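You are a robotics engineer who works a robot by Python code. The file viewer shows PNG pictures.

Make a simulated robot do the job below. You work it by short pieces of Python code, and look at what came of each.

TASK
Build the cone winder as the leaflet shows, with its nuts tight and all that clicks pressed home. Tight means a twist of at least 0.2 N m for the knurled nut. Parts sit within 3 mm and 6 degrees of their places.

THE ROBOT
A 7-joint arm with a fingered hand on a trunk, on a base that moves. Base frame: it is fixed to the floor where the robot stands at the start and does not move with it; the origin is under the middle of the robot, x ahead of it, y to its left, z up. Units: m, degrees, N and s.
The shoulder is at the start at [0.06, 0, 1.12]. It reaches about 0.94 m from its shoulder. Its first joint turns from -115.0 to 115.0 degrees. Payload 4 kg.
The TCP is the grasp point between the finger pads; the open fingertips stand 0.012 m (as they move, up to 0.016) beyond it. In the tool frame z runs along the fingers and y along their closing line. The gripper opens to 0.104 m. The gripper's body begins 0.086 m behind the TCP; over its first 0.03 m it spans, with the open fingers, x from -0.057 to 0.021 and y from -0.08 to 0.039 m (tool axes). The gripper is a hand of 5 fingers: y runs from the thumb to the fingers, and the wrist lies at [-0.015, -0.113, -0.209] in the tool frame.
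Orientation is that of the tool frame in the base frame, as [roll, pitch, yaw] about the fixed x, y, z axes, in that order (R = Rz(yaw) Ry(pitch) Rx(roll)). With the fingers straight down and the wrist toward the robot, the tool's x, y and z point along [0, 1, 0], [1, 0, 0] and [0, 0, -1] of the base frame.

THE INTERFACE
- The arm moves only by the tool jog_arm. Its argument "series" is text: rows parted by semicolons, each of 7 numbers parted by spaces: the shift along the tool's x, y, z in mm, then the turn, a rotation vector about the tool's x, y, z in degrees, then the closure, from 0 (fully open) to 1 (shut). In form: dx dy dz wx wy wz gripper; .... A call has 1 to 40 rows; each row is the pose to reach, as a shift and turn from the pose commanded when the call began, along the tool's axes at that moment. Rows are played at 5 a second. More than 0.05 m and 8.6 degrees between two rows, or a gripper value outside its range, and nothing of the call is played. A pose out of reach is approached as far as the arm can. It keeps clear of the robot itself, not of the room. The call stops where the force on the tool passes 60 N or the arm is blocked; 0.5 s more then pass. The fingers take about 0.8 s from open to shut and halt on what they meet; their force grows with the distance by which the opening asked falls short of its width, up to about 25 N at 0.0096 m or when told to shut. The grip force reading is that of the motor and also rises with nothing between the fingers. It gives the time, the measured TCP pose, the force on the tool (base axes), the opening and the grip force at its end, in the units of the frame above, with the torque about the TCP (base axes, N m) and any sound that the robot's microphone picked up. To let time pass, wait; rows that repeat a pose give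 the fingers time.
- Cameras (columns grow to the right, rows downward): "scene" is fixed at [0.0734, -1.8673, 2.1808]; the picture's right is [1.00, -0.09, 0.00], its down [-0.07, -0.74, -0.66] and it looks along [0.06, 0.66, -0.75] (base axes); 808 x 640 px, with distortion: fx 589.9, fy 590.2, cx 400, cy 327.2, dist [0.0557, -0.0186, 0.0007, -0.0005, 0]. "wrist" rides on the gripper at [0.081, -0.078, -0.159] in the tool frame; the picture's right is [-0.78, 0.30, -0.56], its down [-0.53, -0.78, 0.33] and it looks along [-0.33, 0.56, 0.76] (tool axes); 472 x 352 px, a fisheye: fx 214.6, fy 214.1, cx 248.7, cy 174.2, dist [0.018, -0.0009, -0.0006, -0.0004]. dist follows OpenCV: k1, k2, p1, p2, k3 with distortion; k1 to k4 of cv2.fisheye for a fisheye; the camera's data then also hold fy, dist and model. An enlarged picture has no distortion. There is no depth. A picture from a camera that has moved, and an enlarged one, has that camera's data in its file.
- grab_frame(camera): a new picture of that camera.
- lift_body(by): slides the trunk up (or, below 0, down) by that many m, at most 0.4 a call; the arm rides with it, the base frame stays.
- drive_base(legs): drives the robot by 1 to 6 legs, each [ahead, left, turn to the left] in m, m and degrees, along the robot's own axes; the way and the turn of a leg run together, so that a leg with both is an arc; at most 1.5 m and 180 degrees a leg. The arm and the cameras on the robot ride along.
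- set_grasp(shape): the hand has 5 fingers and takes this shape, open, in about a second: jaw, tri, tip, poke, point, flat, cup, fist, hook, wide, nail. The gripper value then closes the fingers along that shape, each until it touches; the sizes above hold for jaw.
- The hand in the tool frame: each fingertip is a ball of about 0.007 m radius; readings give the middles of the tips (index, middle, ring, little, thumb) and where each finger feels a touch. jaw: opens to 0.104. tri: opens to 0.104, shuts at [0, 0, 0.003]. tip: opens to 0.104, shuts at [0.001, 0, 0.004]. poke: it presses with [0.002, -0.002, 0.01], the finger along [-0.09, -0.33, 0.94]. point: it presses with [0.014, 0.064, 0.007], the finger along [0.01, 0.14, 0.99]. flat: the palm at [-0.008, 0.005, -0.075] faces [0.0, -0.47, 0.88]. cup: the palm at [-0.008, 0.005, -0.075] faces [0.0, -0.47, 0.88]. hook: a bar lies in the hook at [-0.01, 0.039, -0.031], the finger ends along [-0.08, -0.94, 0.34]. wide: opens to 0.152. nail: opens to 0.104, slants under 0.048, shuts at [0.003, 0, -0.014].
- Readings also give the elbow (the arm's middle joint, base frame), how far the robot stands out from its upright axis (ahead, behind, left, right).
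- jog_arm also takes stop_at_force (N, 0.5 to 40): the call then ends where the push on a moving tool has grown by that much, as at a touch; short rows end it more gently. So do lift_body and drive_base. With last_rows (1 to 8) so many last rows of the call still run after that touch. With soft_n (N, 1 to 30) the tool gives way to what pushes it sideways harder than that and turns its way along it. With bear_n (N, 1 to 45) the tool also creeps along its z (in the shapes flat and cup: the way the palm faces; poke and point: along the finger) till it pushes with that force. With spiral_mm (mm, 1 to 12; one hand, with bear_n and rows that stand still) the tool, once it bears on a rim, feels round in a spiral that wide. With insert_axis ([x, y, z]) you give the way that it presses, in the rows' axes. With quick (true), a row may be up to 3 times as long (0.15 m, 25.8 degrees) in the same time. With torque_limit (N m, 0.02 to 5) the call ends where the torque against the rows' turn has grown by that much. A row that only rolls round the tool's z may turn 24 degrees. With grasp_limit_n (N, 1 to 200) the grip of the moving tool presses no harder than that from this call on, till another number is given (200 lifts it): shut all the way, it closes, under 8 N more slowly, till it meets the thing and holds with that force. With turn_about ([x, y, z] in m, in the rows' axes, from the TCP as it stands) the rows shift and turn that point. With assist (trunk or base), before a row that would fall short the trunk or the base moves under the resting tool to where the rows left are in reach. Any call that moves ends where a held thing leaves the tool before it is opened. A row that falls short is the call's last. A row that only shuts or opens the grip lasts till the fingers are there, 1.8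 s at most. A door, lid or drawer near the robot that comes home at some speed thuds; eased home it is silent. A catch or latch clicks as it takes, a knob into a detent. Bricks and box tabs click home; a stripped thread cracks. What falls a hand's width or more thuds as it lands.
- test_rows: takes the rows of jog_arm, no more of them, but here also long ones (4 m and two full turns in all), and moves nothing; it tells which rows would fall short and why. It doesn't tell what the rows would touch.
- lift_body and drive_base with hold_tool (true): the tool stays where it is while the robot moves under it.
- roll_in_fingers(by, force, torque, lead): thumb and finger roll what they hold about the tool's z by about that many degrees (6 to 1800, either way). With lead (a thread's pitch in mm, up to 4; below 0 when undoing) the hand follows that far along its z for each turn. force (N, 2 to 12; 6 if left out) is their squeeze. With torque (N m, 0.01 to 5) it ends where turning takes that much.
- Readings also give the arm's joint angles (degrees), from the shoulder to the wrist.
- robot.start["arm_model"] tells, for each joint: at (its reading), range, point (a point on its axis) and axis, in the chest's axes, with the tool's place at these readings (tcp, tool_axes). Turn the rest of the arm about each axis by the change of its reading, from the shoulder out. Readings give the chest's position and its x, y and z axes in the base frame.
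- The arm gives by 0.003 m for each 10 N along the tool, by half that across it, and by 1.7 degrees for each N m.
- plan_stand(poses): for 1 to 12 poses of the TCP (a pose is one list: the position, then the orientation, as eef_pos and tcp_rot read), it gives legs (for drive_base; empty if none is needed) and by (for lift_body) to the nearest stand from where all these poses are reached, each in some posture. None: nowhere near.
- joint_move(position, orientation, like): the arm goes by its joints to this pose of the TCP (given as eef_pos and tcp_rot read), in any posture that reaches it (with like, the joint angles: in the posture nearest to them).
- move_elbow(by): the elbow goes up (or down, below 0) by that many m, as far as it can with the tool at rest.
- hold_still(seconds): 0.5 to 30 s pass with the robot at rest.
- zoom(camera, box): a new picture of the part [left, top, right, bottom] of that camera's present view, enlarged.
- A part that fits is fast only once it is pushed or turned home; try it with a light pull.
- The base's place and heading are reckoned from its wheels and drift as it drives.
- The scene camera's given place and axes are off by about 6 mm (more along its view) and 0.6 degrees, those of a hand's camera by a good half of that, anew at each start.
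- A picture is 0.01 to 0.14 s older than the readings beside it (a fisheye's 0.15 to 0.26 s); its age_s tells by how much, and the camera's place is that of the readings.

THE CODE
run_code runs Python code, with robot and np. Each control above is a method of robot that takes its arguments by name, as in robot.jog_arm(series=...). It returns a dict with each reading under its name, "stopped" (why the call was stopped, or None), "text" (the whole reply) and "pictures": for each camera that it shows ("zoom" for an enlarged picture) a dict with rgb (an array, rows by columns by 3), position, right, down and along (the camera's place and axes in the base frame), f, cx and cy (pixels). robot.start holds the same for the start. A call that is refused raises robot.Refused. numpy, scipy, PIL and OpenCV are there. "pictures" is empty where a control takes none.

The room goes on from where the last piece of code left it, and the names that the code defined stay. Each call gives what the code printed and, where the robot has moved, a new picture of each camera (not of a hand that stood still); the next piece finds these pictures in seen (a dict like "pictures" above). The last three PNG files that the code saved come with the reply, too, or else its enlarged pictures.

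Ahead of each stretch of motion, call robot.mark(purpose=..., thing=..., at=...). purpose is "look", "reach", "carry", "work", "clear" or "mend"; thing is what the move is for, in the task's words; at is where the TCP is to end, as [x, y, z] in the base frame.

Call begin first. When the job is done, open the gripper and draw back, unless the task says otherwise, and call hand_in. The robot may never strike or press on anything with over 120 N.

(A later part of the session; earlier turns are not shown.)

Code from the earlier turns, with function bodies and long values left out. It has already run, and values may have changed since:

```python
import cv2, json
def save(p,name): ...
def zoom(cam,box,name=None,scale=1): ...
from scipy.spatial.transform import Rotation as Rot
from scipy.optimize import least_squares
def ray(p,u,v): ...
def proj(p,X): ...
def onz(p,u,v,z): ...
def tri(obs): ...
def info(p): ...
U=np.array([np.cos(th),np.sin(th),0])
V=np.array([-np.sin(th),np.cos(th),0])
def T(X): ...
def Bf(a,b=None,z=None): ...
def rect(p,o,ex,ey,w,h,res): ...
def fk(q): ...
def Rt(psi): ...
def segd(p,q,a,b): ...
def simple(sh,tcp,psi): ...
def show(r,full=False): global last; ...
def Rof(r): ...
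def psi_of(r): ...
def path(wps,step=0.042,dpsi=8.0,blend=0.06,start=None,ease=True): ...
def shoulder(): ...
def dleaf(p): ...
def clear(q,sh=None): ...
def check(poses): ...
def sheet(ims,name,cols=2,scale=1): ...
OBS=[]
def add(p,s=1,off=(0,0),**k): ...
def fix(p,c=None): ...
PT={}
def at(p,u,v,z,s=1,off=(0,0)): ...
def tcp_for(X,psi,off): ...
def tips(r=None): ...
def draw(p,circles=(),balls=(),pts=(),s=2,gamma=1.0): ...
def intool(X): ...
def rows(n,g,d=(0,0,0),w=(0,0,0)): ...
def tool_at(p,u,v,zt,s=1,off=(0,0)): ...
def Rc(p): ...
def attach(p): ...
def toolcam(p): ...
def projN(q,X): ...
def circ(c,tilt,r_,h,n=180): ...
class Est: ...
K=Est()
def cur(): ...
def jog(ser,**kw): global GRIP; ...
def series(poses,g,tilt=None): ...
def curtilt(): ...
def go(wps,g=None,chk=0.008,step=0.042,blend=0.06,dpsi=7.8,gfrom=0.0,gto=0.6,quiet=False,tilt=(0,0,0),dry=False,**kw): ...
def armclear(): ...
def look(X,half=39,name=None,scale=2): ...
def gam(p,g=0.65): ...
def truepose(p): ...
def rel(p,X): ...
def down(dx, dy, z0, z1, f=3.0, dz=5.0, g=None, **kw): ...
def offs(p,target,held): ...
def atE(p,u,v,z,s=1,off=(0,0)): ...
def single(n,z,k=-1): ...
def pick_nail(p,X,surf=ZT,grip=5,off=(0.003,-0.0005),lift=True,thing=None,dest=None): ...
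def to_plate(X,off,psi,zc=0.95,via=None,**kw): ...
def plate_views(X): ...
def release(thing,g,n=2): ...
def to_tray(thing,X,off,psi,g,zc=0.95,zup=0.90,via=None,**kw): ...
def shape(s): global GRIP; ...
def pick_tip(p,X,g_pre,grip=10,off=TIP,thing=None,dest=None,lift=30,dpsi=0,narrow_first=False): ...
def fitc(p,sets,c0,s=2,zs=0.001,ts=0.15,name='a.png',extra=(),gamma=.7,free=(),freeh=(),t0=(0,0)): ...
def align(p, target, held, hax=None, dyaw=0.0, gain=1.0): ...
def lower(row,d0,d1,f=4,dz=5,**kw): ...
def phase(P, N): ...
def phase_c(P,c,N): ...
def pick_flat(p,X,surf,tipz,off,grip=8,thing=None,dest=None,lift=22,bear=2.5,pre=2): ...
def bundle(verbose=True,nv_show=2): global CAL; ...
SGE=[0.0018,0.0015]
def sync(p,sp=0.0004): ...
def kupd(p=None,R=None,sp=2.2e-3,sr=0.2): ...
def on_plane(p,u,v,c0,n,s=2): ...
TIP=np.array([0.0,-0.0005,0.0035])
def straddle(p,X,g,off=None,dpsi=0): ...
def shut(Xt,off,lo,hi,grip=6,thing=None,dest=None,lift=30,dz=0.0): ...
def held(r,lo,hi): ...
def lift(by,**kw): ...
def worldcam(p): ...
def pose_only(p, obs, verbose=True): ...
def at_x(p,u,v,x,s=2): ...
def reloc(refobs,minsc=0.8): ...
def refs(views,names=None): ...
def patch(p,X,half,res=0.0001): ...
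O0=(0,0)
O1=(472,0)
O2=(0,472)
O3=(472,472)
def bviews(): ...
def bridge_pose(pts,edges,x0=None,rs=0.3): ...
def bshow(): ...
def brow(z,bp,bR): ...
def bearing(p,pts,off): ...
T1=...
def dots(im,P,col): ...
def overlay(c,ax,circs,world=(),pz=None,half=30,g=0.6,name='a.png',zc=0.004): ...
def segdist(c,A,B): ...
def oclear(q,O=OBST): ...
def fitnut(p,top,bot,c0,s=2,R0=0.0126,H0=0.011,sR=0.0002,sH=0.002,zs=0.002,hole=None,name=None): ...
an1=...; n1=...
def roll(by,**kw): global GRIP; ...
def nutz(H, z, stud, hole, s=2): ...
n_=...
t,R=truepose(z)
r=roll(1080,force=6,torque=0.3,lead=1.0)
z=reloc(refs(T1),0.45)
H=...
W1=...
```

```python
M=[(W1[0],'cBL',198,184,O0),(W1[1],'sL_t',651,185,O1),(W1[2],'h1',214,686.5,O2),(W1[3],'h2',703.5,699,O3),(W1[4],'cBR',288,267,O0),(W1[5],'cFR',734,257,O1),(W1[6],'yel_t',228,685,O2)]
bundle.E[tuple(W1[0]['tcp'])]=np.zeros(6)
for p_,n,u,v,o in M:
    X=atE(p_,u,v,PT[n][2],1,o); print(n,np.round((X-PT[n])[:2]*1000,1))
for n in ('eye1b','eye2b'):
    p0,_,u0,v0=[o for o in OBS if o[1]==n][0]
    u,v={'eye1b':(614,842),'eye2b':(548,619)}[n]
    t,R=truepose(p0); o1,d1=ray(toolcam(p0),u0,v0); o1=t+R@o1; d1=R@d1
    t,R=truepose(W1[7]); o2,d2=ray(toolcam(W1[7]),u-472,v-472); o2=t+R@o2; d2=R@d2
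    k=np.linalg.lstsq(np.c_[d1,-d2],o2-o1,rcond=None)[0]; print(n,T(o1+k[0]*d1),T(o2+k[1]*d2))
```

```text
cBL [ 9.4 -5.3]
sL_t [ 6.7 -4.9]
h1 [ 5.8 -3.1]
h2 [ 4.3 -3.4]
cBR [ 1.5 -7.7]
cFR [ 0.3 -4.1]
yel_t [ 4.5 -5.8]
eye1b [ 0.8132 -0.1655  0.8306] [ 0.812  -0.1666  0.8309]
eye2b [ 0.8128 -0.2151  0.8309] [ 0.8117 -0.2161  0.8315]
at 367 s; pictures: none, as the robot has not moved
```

```python
class _P: pass
PL=_P(); PL.R=np.eye(3); PL.t=np.zeros(3)   # first plate place -> present one (base frame)
def PLX(X): return T(PL.R@Bf(np.array(X[:3],float))+PL.t)
def virt(p):
    q=dict(p); q['position']=PL.R.T@(p['position']-PL.t); q['tcp']=PL.R.T@(p['tcp']-PL.t); q['R']=PL.R.T@p['R']
    for k in ('right','down','along'): q[k]=PL.R.T@p[k]
    q['real']=p; return q
def plook(X,half=39,name=None): return virt(look(PLX(X),half,name))
def psync(p,sp=0.0008):
    t,R=truepose(p); K.p=PL.R@t+PL.t; K.R=PL.R@R; K.P=np.eye(3)*sp**2; K.Pr=0.06**2
def pfit(obs,free=False):
    p=obs[0][0]; D=[];X=[]
    for z,n,u,v in obs: o,d=ray(toolcam(z),u,v); D.append(p['R']@d); X.append(Bf(PT[n]))
    D=np.array(D);X=np.array(X); lv=p['R']@o
    st=np.array([0.015,0.015,0.003]) if free else np.full(3,0.003); sr=np.array([SGE[1],SGE[1],0.05 if free else 0.003])
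    def res(E,raw=False):
        Q=Rot.from_rotvec(E[3:]); d=Q.apply(D); w=X-(p['tcp']+E[:3]+Q.apply(lv)); L=np.linalg.norm(w,axis=1)[:,None]; e=w/L-d/np.linalg.norm(d,axis=1)[:,None]
        if raw: return np.linalg.norm(e*L,axis=1)*1000
        e=e/0.0008; e=e/(1+(e**2).sum(1,keepdims=True)/4)**.3
        return np.r_[e.ravel(),E[:3]/st,E[3:]/sr]
    s=least_squares(res,np.zeros(6),x_scale=0.001); bundle.E[tuple(p['tcp'])]=s.x
    print('   pose E mm',np.round(T(s.x[:3])*1000,1),'deg',np.round(np.degrees(T(s.x[3:])),2),dict(zip([o[1] for o in obs],np.round(res(s.x,True),2).tolist())))
    return s.x
def pmoved(obs):
    # obs: (real picture,name,u,v): fits the plate's new place, returns the same marks on plate-frame pictures
    vo=[(virt(p),n,u,v) for p,n,u,v in obs]; E=pfit(vo,True); p=vo[0][0]; real=obs[0][0]
    Q=Rot.from_rotvec([0,0,E[5]]).as_matrix(); PL.R=PL.R@Q.T; PL.t=real['tcp']-PL.R@(p['tcp']+np.r_[E[:2],0])
    c=np.array([0.935,-0.471,0.794]); print('   plate moved mm',np.round((PLX(c)-c)*1000,1),'deg %.2f'%np.degrees(np.arctan2(PL.R[1,0],PL.R[0,0])))
    vo=[(virt(p),n,u,v) for p,n,u,v in obs]; pfit(vo); psync(vo[0][0]); z=vo[0][0]; z['obs']=vo; return z
def preloc(refobs,minsc=0.45,free=False,win=0.006):
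    obs=[]; first=True
    for p,n,u,v in refobs:
        Xr=atE(p,u,v,PT[n][2]); h=0.0035 if n.endswith('_t') else 0.006
        z=plook(PT[n],24 if win<0.007 else 34)
        if first: bundle.E.pop(tuple(z['tcp']),None); first=False
        a=patch(p,Xr,h); b=patch(z,Xr,h+win); m=cv2.matchTemplate(b,a,cv2.TM_CCOEFF_NORMED); _,sc_,_,(i,j)=cv2.minMaxLoc(m)
        if sc_<minsc or min(i,j)==0 or max(i,j)==m.shape[0]-1: print('   lost',n,round(sc_,2)); continue
        Xn=Bf(Xr)+(win-i*0.0001)*V+(win-j*0.0001)*U; uu,vv=projN(worldcam(z),Xn); obs.append((z,n,uu,vv))
    if len(obs)<3: raise Exception('too few marks')
    if free: return pmoved([(z['real'],n,u,v) for z,n,u,v in obs])
    pfit(obs); z=obs[0][0]; psync(z); z['obs']=obs; return z
z=pmoved([(p_,n,u-o[0],v-o[1]) for p_,n,u,v,o in M]); RW=z['obs']
print('stud top in tool',rel(z,PT['ten_t'])*1000, cur())
nutz(H,z,PT['ten_t'],(397,371))
n_,a_=fitnut(H,{0:(324,167),1:(415,168),2:(500,217),3:(559,307),4:(574,416),5:(542,521),6:(466,583),9:(215,432),10:(207,318),11:(246,220)},{10:(124,353),9:(133,464),8:(190,563),11:(163,254)},rel(z,PT['ten_t']),hole=(397,371),R0=0.0129,H0=0.010,zs=0.001)
t,R=truepose(z); print(T(t+R@n_))
```

```text
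pose E mm [-8.4  2.1 -1.9] deg [-0.06  0.05  1.45] {'cBL': 0.17, 'sL_t': 0.08, 'h1': 0.13, 'h2': 0.11, 'cBR': 0.2, 'cFR': 0.08, 'yel_t': 0.17}
   plate moved mm [ 5.2 -3.6  0. ] deg -1.45
   pose E mm [-0.  -0.  -1.9] deg [-0.06  0.05  0.  ] {'cBL': 0.17, 'sL_t': 0.08, 'h1': 0.13, 'h2': 0.11, 'cBR': 0.21, 'cFR': 0.08, 'yel_t': 0.17}
stud top in tool [ 7.6514 -5.8662 -1.121 ] [   0.8857   -0.3515    0.8231 -127.5128]
nut top z 0.8237 miss mm 0.32
nut top mm [ 8.2  -5.89 -1.08] axis [ 0.014 -0.004  1.   ] R,H [12.88 10.06] phase 14.9 rms 0.98
[ 0.8874 -0.3495  0.8242]
at 367 s; pictures: none, as the robot has not moved
```

```python
def rot_rows(d,ang,g,n,pre=0):
    out=[]
    for i in range(1,n+1):
        f=i/n; l=min(1,(i)/2.0); out.append('%.2f %.2f %.2f 0 0 %.2f %.4f'%(d[0]*l,d[1]*l,d[2]*l,ang*f,g))
    return '; '.join(out)
robot.mark(purpose='mend',thing='knurled nut',at=Bf(PLX(PT['ten_t'])).tolist())
r=jog('1.5 -2.5 -0.3 0 0 0 0.58; 5.5 -5 -0.6 0 0 -5 0.58; '+'; '.join('7.9 -5.9 -0.7 0 0 %.1f 0.58'%a for a in (-13,-21,-29,-37,-44,-48.5)))
z=preloc(refs(T1)); X=rel(z,PT['ten_t']); print('stud top in tool',X*1000,tips())
H=overlay(X,(0,0,1),[(0.0129,0),(0.0129,0.010),(0.0033,0)],zc=0.006)
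```

```text
t 369.5 T [ 0.8958 -0.352   0.8262] psi -79.1 zax [ 0.001 -0.003] F [-0.5 -0.4  0.3] M [ 0.01 -0.02 -0.01] op 0.0448 gf 0.1 stop None
   est [  0.8956  -0.3517   0.8241 -79.0245] innov mm [ 0.3 -0.3  2.4]
   lost h1 0.33
   lost cBR 0.57
   pose E mm [-0.2 -1.2 -2.3] deg [ 0.01 -0.02 -0.51] {'cBL': 0.39, 'sL_t': 0.11, 'yel_t': 1.4, 'h2': 1.54}
stud top in tool [-0.1187 -1.2358 -0.5964] (array([0.0003, 0.0292, 0.0035]), array([-0.0003, -0.0311,  0.0031]), array([ 0.    , -0.0009,  0.0033]))
at 370 s; pictures: scene, wrist, a.png
```

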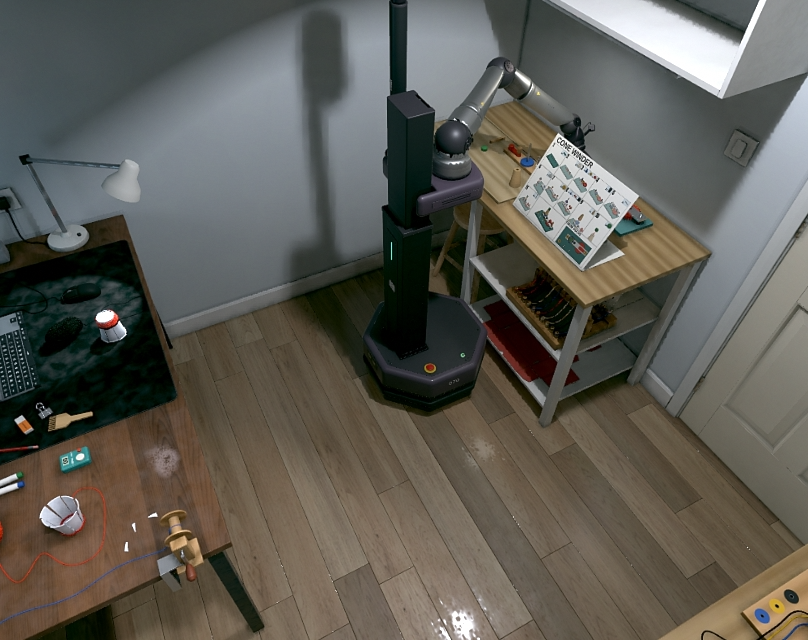

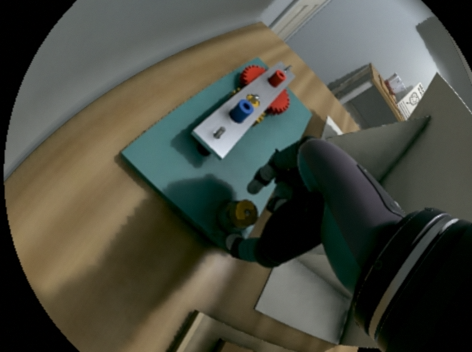

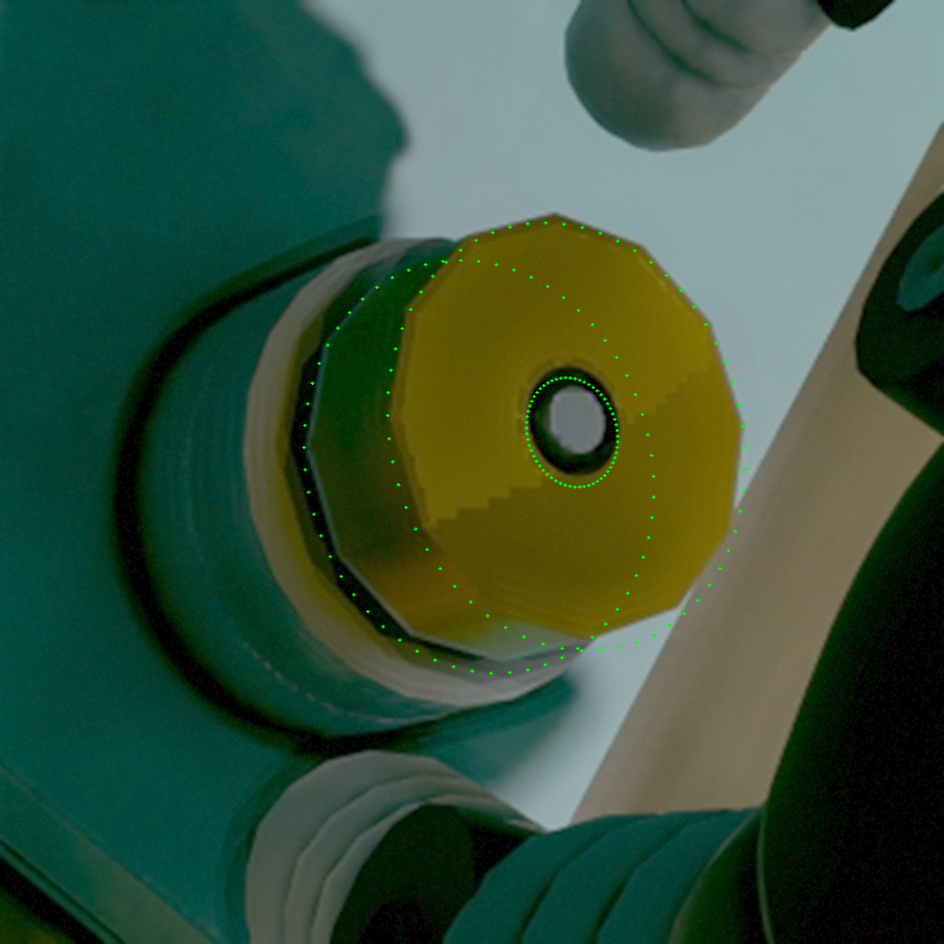

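```python
z=preloc(refs(T1,['cBL','sL_t','yel_t','cBR','h2']),free=True,win=0.010); X=rel(z,PT['ten_t']); print('stud top in tool',X*1000)
n_,a_=fitnut(H,{0:(555,214),1:(640,244),2:(710,323),3:(743,428),4:(732,534),5:(679,609),6:(595,638),8:(428,528),9:(393,421),10:(409,311),11:(467,237)},{10:(322,347),9:(307,448),8:(338,553),7:(410,634),6:(502,660)},X,hole=(573,421),R0=0.0129,H0=0.010,zs=0.001)
robot.mark(purpose='work',thing='knurled nut',at=Bf(cur()[:3]).tolist())
r=jog(rows(2,1.0)); print(tips(),r.get('touch'),r.get('mean force'))
```

```text
pose E mm [-0.2 -0.3 -2.3] deg [ 0.04  0.05 -1.11] {'cBL': 0.05, 'sL_t': 0.46, 'yel_t': 0.24, 'cBR': 0.38, 'h2': 0.11}
   plate moved mm [ 7.8 -2.4  0. ] deg -0.35
   pose E mm [ 0.   0.  -2.3] deg [ 0.05  0.05 -0.  ] {'cBL': 0.05, 'sL_t': 0.46, 'yel_t': 0.24, 'cBR': 0.38, 'h2': 0.11}
stud top in tool [-0.3189 -0.3848 -0.5845]
nut top mm [-0.08 -0.55 -0.48] axis [ 0.014 -0.005  1.   ] R,H [12.85 10.03] phase 2.4 rms 0.88
t 371.8 T [ 0.8943 -0.3512  0.8257] psi -79.1 zax [ 0.003 -0.005] F [ 1.7  0.5 -0.1] M [-0.03 -0.01  0.04] op 0.019 gf 24.7 stop None
   est [  0.8957  -0.3515   0.8239 -78.9995] innov mm [-1.6  0.4  2.1]
(array([-0.0004,  0.0155,  0.003 ]), array([-0.0003, -0.0162,  0.0023]), array([-0.0003, -0.0003,  0.0027])) [[0.0002, 0.0121, 0.0027], None, None, None, [0.0002, -0.0117, 0.0013]] [0.2, 0.44, 0.07]
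at 372 s; pictures: scene, wrist, 698_zoom.png, 699_zoom.png, 700_zoom.png
```

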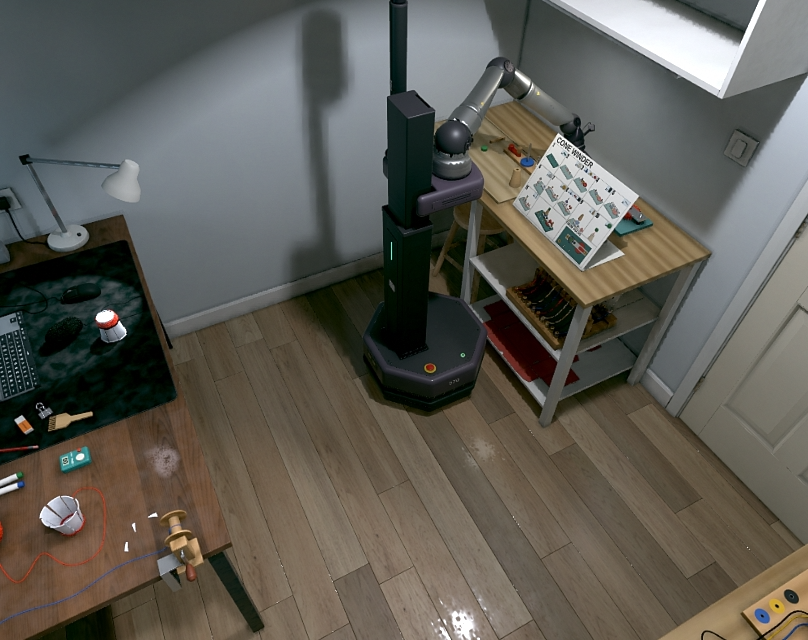

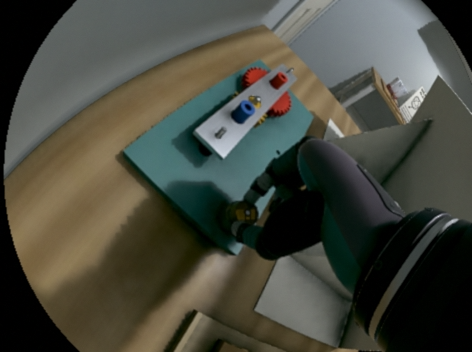

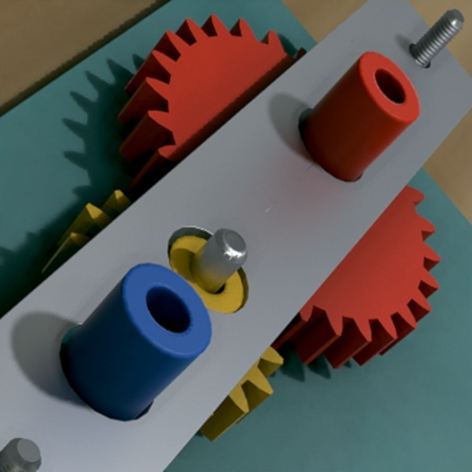

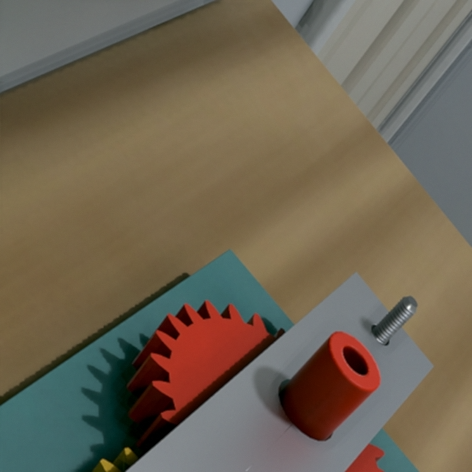

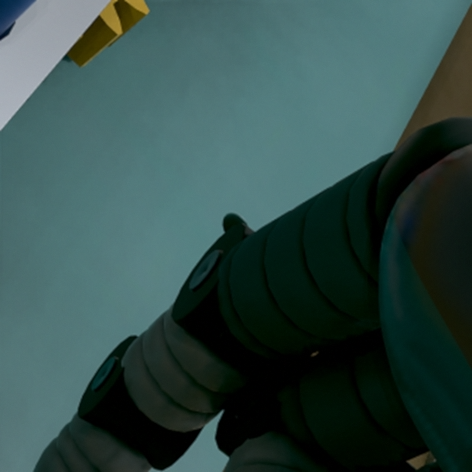

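```python
r=jog('; '.join('0 0 0 0 0 %.1f 1'%a for a in np.arange(2,37,2.0)),torque_limit=0.28); print(tips(),r.get('touch'),r.get('sound'),r['torque'])
z=preloc(refs(T1,['cBL','sL_t','yel_t','cBR']),free=True,win=0.010); X=rel(z,PT['ten_t']); print('stud top in tool',X*1000)
H=overlay(X,(0,0,1),[(0.0129,0),(0.0129,0.010),(0.0033,0)],zc=0.006)
```

```text
t 377.2 T [ 0.8951 -0.3512  0.8254] psi -114.7 zax [-0.001 -0.003] F [ 0.8 -2.7 -0.2] M [-0.04 -0.    0.27] op 0.0182 gf 25.3 stop None
   est [   0.8957   -0.3515    0.8241 -114.7001] innov mm [-0.7  0.4  1.5]
(array([-0.0004,  0.0155,  0.003 ]), array([-0.0012, -0.0169,  0.0025]), array([-0.0008, -0.0007,  0.0027])) [[-0.0021, 0.0124, 0.0032], None, None, None, [-0.0011, -0.012, 0.0021]] None [-0.04, -0.02, 0.27]
   pose E mm [ 1.2 -0.1 -1.7] deg [ 0.06 -0.01  1.31] {'cBL': 0.07, 'sL_t': 0.04, 'yel_t': 0.16, 'cBR': 0.42}
   plate moved mm [ 3.8 -3.3  0. ] deg -1.65
   pose E mm [-0.  -0.  -1.7] deg [ 0.06 -0.01  0.  ] {'cBL': 0.07, 'sL_t': 0.04, 'yel_t': 0.16, 'cBR': 0.41}
stud top in tool [-0.7827  0.2936  0.0917]
at 377 s; pictures: scene, wrist, a.png
```

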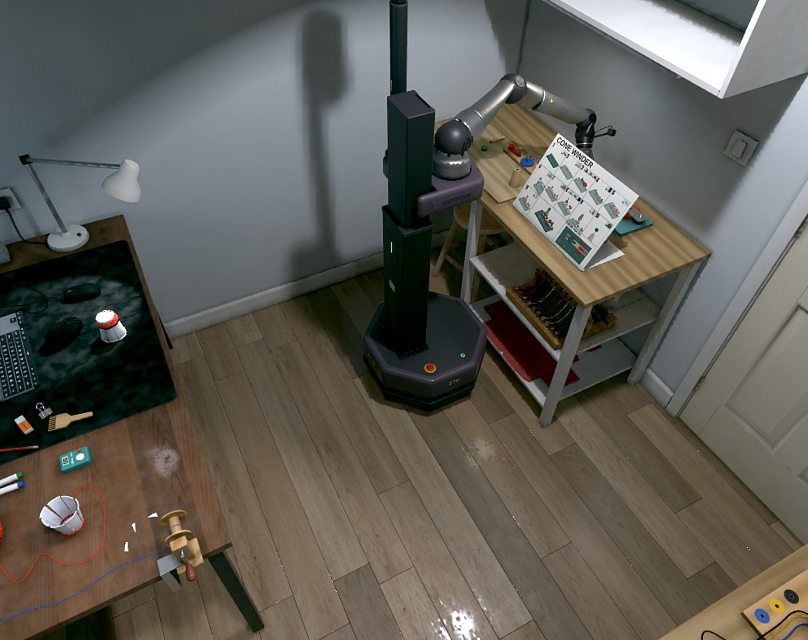

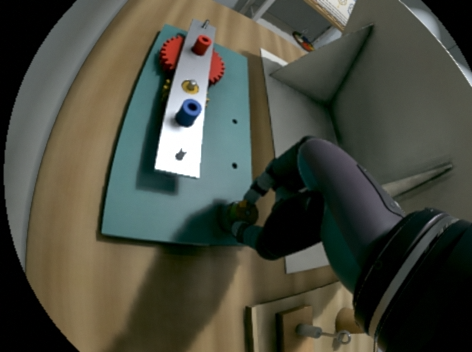

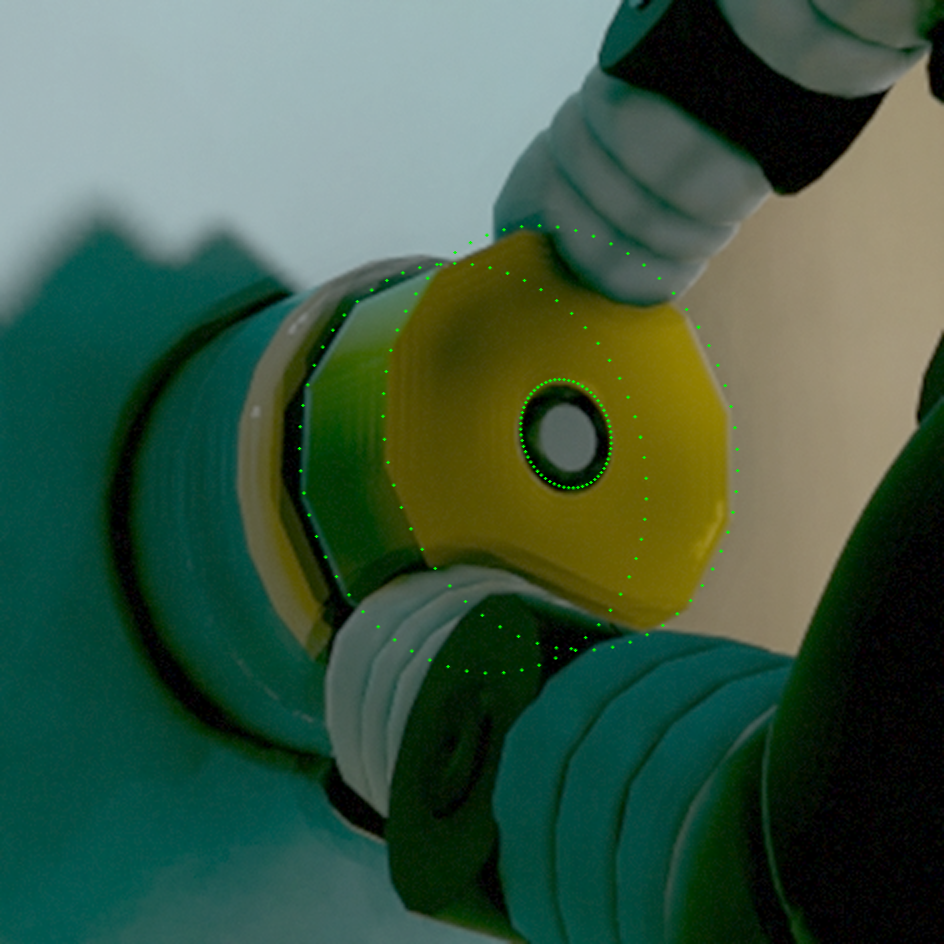

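```python
n_,a_=fitnut(H,{0:(520,231),2:(682,305),3:(727,402),4:(728,518),5:(690,600),8:(432,565),9:(389,463),10:(391,352),11:(440,266)},{11:(355,303),10:(307,386),9:(304,493),8:(346,594)},X,hole=(565,438),R0=0.0129,H0=0.010,zs=0.001)
r=robot.hold_still(seconds=0.5); show(r); print(r['torque'],r.get('mean force'),[k for k in r])
```

```text
nut top mm [-0.8   0.27  0.27] axis [0.006 0.    1.   ] R,H [12.8  10.05] phase 23.9 rms 1.15
t 377.7 T [ 0.895  -0.3511  0.8253] psi -114.7 zax [-0.002 -0.005] F [ 0.4 -2.2  0.2] M [-0.03  0.01  0.27] op 0.0182 gf 25.2 stop None
[-0.03, 0.0, 0.27] [1.32, -1.58, 0.25] ['stopped', 'text', 'clock', 'eef_pos', 'tcp_rot', 'contact_force', 'mean force', 'torque', 'opening', 'gripper_force', 'shape', 'fingertips', 'touch', 'joint angles', 'elbow', 'trunk travel left (down, up)', 'robot x, y, heading', 'stands out', 'chest position', 'chest axes', 'pictures']
at 378 s; pictures: scene, wrist
```

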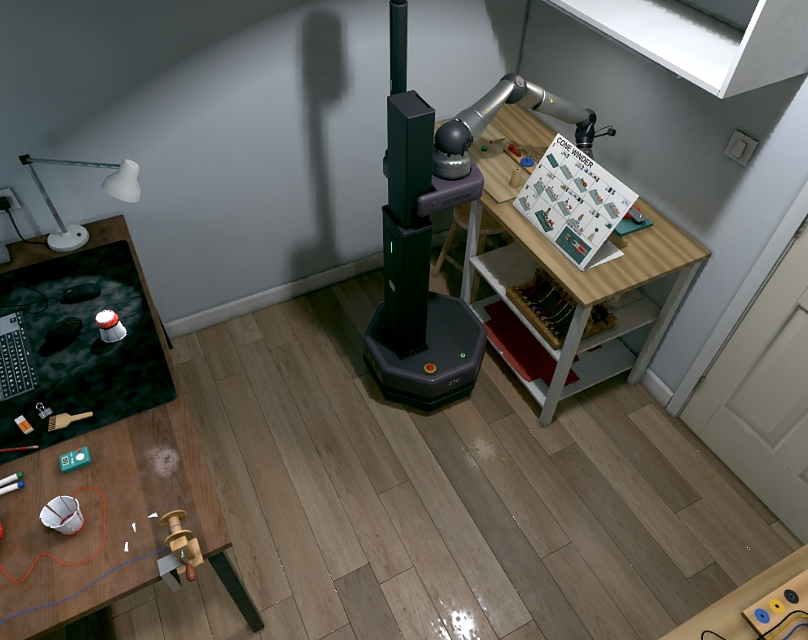

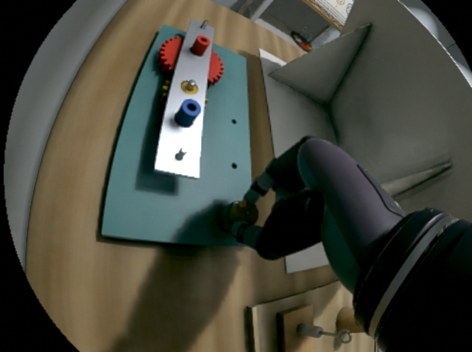

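```python
r=jog('; '.join('0 0 0 0 0 %.1f 1'%a for a in (2,4,6,8,8)),torque_limit=0.09); print(tips(),r.get('touch'),r.get('sound'),r['torque'])
H=overlay(X,(0,0,1),[],zc=0.006)
```

```text
t 378.8 T [ 0.8951 -0.3512  0.8254] psi -122.5 zax [-0.002 -0.003] F [-0.1 -2.7  0.6] M [-0.02 -0.02  0.34] op 0.0182 gf 25.9 stop None
   est [   0.8952   -0.3512    0.8244 -122.5001] innov mm [-0.1  0.   1.1]
(array([-0.0004,  0.0155,  0.003 ]), array([-0.0012, -0.0169,  0.0025]), array([-0.0008, -0.0007,  0.0027])) [[-0.0008, 0.0132, 0.0029], None, None, None, [0.0001, -0.0119, 0.0029]] None [-0.01, -0.03, 0.34]
at 379 s; pictures: scene, wrist, a.png
```

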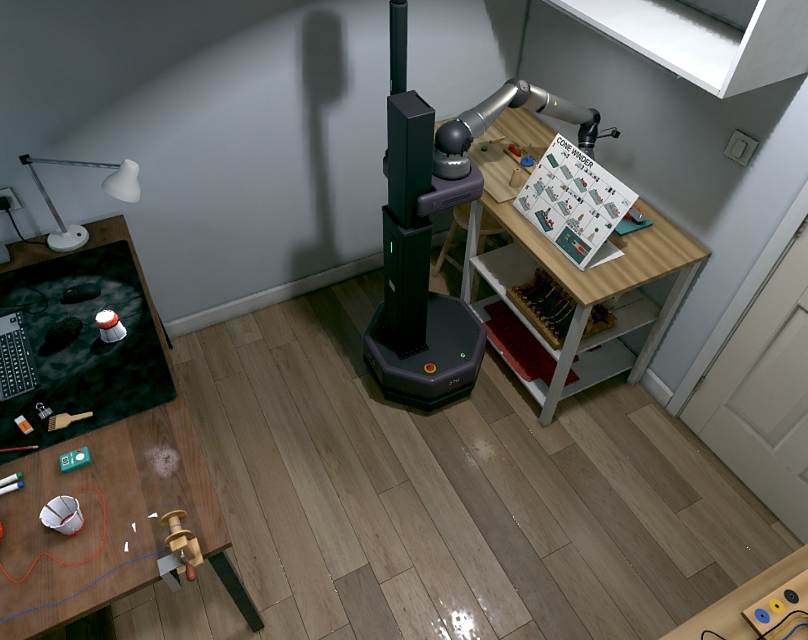

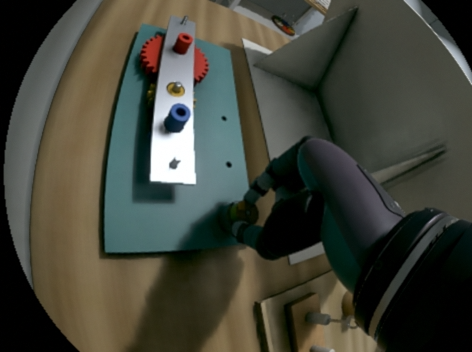

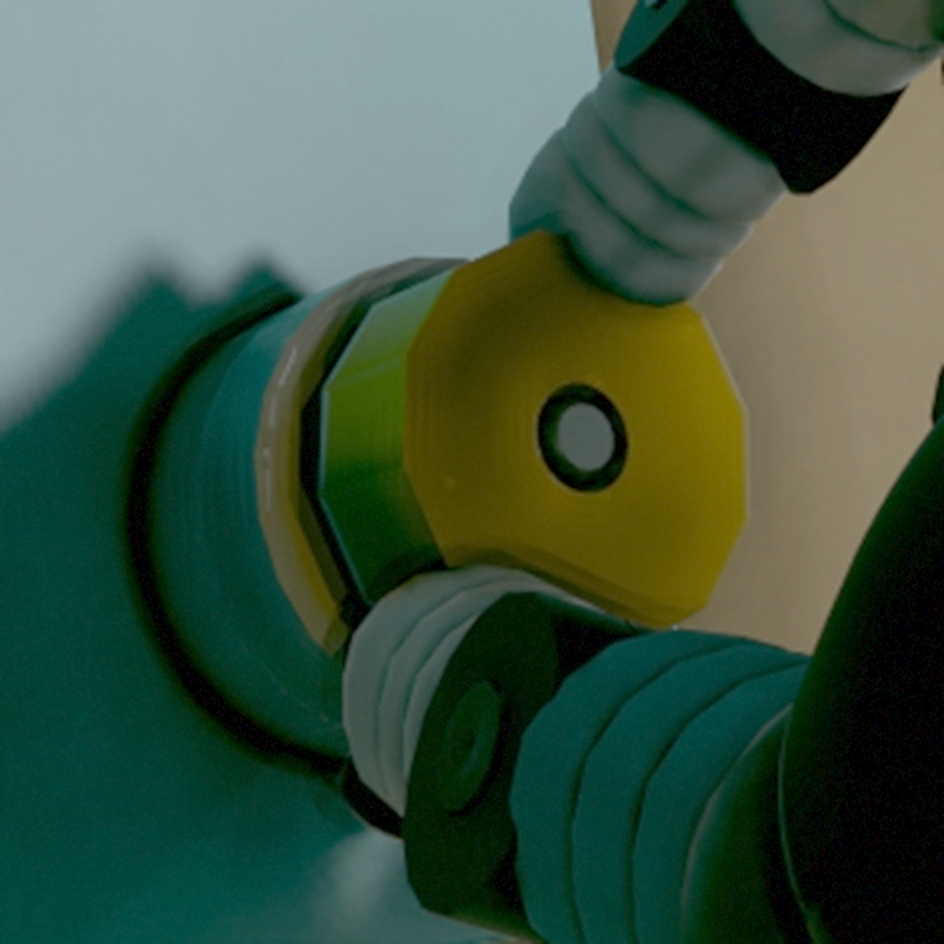

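```python
r=release('knurled nut',0.62)
H=overlay(X,(0,0,1),[],zc=0.006,name='b.png')
PL.R=Rot.from_rotvec([0,0,np.radians(0.6)]).as_matrix()@PL.R; PL.t=Bf(0.8945,-0.3515,0.8242)-PL.R@Bf(PT['ten_t']); PL.t[2]=0
q=cur(); X=np.r_[PT['nut2'][:2],0.8008-0.0042]; q2=tcp_for(X,68,TIP)
robot.mark(purpose='reach',thing='knurled nut',at=Bf(q2[:3]).tolist()); q2[2]+=0.026
wp=[(q[0],q[1],0.875,q[3]+12),(0.885,-0.10,0.96,-55),(q2[0]+0.035,q2[1]-0.04,0.89,62),q2]
r=go(wp,g=0.62,chk=0.005)
N2=[look(PT['nut2'],24),look(PT['black'],24),look(PT['green'],24),look((0.81,0.013,0.82),40)]
sheet([gam(p,.7) for p in N2],'a.png'); print(tips())
```

```text
t 380.5 T [ 0.8949 -0.351   0.8272] psi -123.1 zax [-0.003 -0.002] F [ 0.9  0.4 -0.5] M [0.   0.01 0.02] op 0.041 gf 0.1 stop None
   est [   0.8951   -0.3512    0.8248 -122.5458] innov mm [-0.2  0.2  2.6]
rows 27 min leaf/back/left/cup/reach [0.057 0.048 0.122 0.116 0.054] [ 0  0 26  6  0]
would fall short: row 24, 25, 26, 27 (row 24: joint 5, 7 at its end (1 is at the shoulder); short by 0.002 m and 9.0 degrees; another posture of the arm reaches the last pose; with assist the robot looks for a place from which the rows are in reach)
fingertips at the last pose, as now bent (base frame): [[0.482, 0.439, 0.825], [0.49, 0.408, 0.877], [0.506, 0.404, 0.885], [0.517, 0.403, 0.892], [0.481, 0.384, 0.826]]
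Traceback (most recent call last):
  File "code150", line 7, in <module>
    r=go(wp,g=0.62,chk=0.005)
  File "code29", line 47, in go
    raise Exception('reach')
Exception: reach
at 380 s; pictures: scene, wrist, b.png
```

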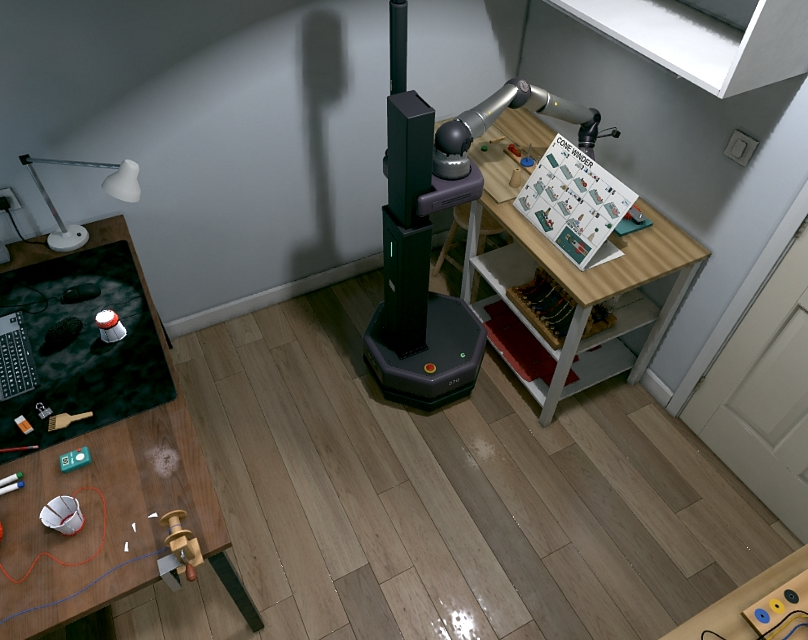

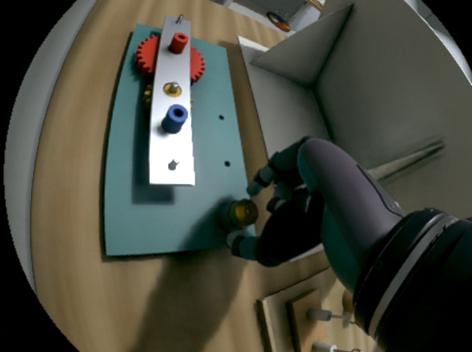

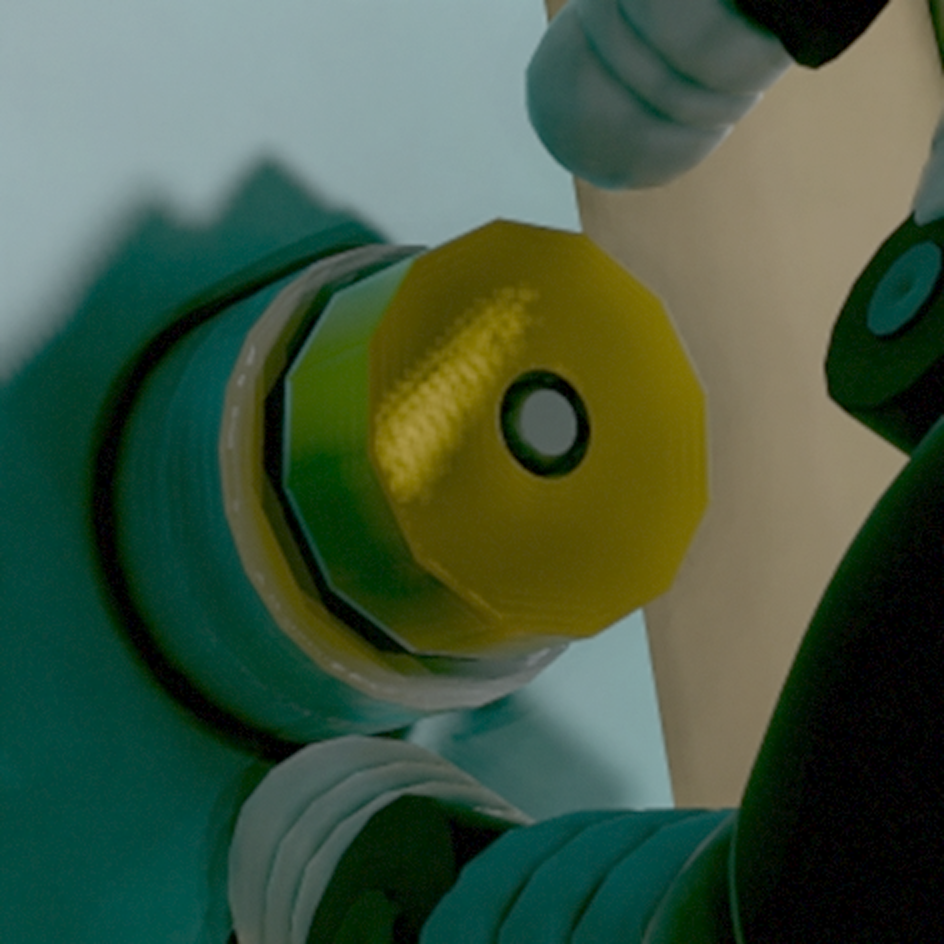

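```python
def series(poses,g,tilt=None):
    g=np.broadcast_to(g,len(poses)); out=[]; wp_=np.zeros(3)
    for i,(q,gg) in enumerate(zip(poses,g)):
        Rq=Rt(q[3])
        if tilt is not None: Rq=Rq@Rot.from_rotvec(tilt[i],degrees=True).as_matrix()
        d=K.R.T@(Bf(q[:3])-K.p)*1000; w=Rot.from_matrix(K.R.T@Rq).as_rotvec(degrees=True); n=np.linalg.norm(w)
        if n>90:
            w2=w*(1-360/n)
            if np.linalg.norm(w2-wp_)<np.linalg.norm(w-wp_): w=w2
        wp_=w
        out.append(' '.join('%.2f'%x for x in np.r_[d,w])+' %.4f'%gg)
    return '; '.join(out)
go(wp,g=0.62,chk=0.005,dry=True)
```

```text
rows 27 min leaf/back/left/cup/reach [0.057 0.048 0.122 0.116 0.054] [ 0  0 26  6  0]
every row is in reach
fingertips at the last pose, as now bent (base frame): [[0.482, 0.439, 0.825], [0.49, 0.408, 0.877], [0.506, 0.404, 0.885], [0.517, 0.403, 0.892], [0.481, 0.384, 0.826]]
at 380 s; pictures: scene, wrist
```

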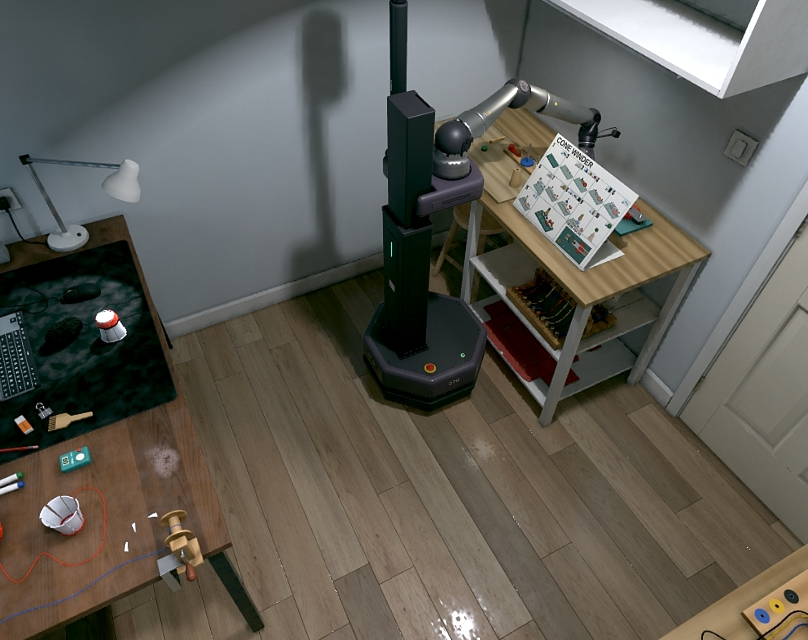

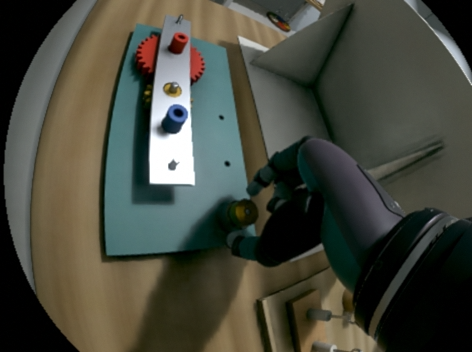

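```python
r=go(wp,g=0.62,chk=0.005)
N2=[look(PT['nut2'],24),look(PT['black'],24),look(PT['green'],24),look(PT['nut3'],24)]
sheet([gam(p,.7) for p in N2],'a.png'); print(tips())
```

```text
rows 27 min leaf/back/left/cup/reach [0.057 0.048 0.122 0.116 0.054] [ 0  0 26  6  0]
t 386.4 T [0.6035 0.207  0.8297] psi 67.5 zax [0.001 0.007] F [-0.2  0.6  0.3] M [ 0.03 -0.    0.  ] op 0.041 gf 0.0 stop None
   est [ 0.6031  0.207   0.8295 67.7745] innov mm [7.2 1.4 3.6]
   q [-52.4, 59.6, 6.4, 88.4, -32.7, -5.3, 19.8] elbow [ 0.4946 -0.0735  1.3346] ideal [ 0.4715 -0.0604  1.3339] armclear 0.365
(array([0.0002, 0.0273, 0.0042]), array([ 0.0001, -0.0279,  0.0023]), array([ 0.0002, -0.0003,  0.0032]))
at 386 s; pictures: scene, wrist, a.png
```

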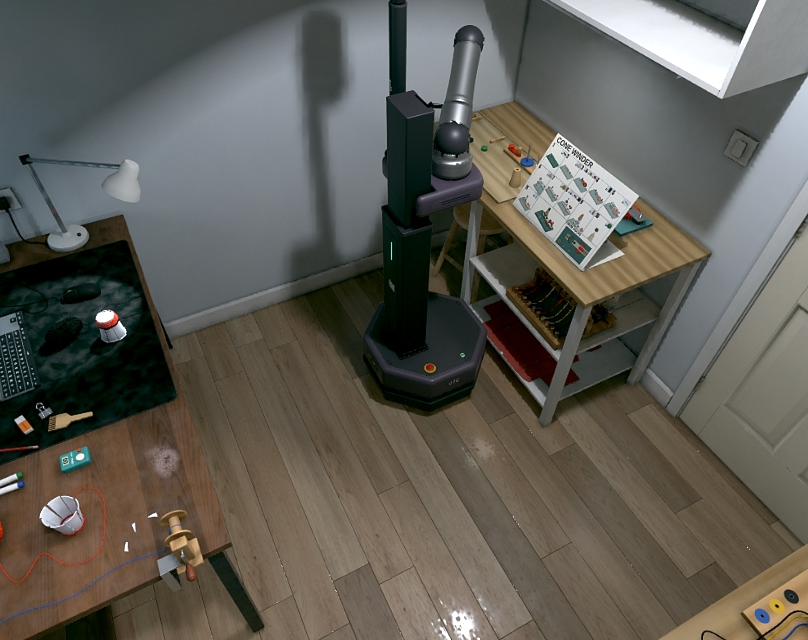

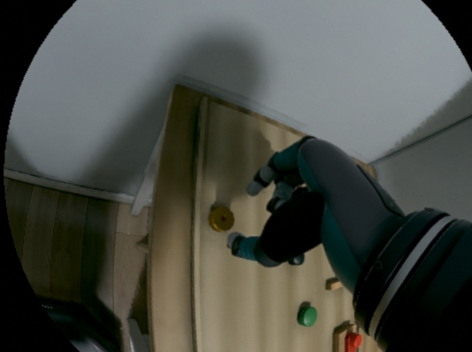

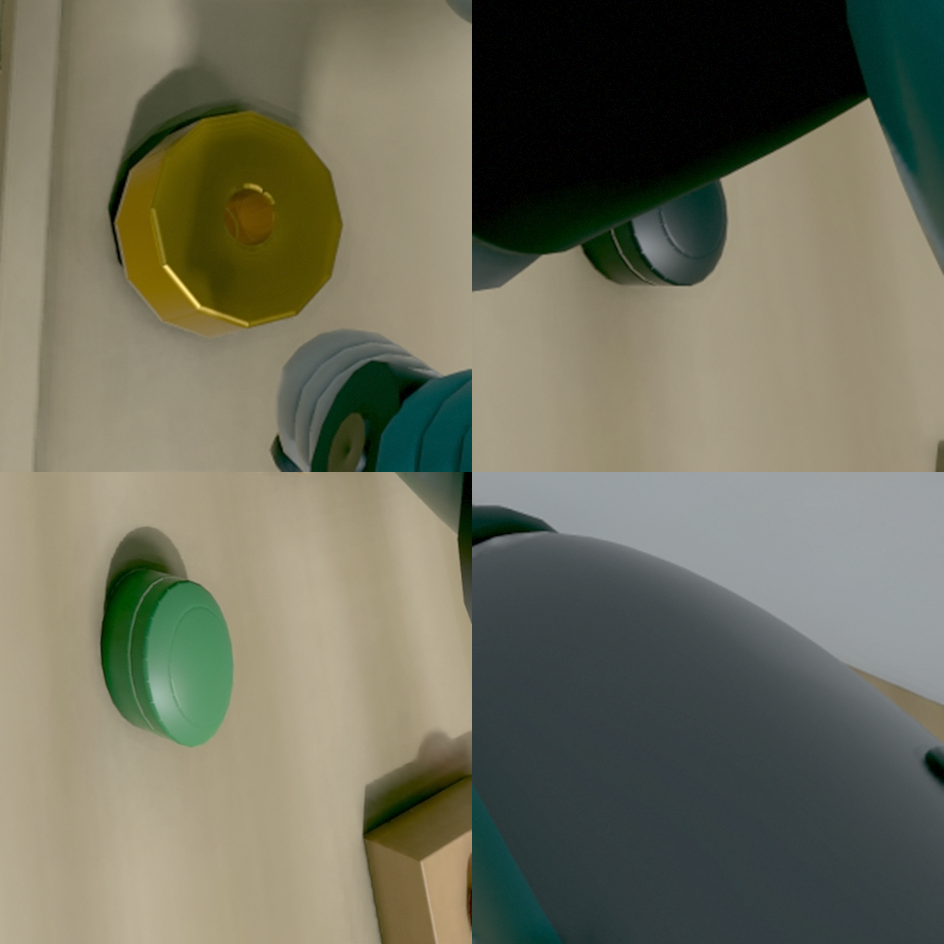

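```python
add(N2[0],1,O0,nut2=(249,217)); add(N2[2],1,O2,green=(198,660),rackFL=(421,861))
bundle(['nut2','green'],1); sync(N2[0]); X=rel(N2[0],PT['nut2']); print(X*1000)
n_,a_=fitnut(N2[0],{0:(251,111),1:(299,132),2:(333,173),3:(342,226),4:(331,278),5:(297,314),6:(248,326),7:(199,308),8:(164,266),9:(151,209),10:(167,155),11:(204,119)},{10:(129,171),9:(115,221),8:(127,276),7:(161,319),6:(210,337)},X,s=1,hole=(249,217),R0=0.01286,sR=0.00005,H0=0.010,sH=0.0002,zs=0.002)
Xm=(X+n_)/2; t,R=truepose(N2[0]); Xw=T(t+R@Xm); print(Xw)
r=straddle(N2[0],Xw-[0,0,0.0040],0.64)
H=overlay((0,-0.0005,-0.0005),(0,0,1),[(0.0129,0),(0.0129,0.010),(0.0033,0)],half=26)
```

```text
cal mm [ 0.8375 -1.4796 -0.4703] deg [ 0.0324  0.0486 -0.0912] sd [0.36 0.39 0.53] [0.04 0.06 0.06] rms mm 0.24 tool [0.93 0.53 0.46 0.75] cost 128.0
  view [0.6043 0.2081 0.8283] E mm [-0.1 -1.3  3.1] deg [-0.03 -0.03  0.03] res [0.1 0.2]
  green [0.7204 0.0817 0.8014] [0.5 0.5 0.7] [0.2 0.7 0.2]
  nut2 [0.596  0.2053 0.8007] [0.5 0.5 0.6] [0.1 0.  0.3 0.1]
[ 6.945  -4.7997 30.6265]
nut top mm [ 7.12 -4.99 29.83] axis [0.002 0.001 1.   ] R,H [12.86 10.09] phase 7.1 rms 0.96
[0.5959 0.2053 0.8011]
shift tool mm [ 7.03 -4.19] gap 30.8
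t 387.5 T [0.5907 0.2074 0.7984] psi 67.4 zax [0.002 0.009] F [-0.1 -1.3  6.2] M [-0.14  0.05  0.02] op 0.0393 gf 0.0 stop None
   est [ 0.591   0.2074  0.7985 67.4754] innov mm [-5.4  1.7 -2.2]
    (array([-0.0002,  0.0256,  0.0037]), array([ 0.    , -0.0263,  0.0027]), array([-0.0001, -0.0003,  0.0032])) [[0.0036, 0.0269, 0.0126], None, None, None, [0.0036, -0.0297, 0.0117]]
at 387 s; pictures: scene, wrist, a.png
```

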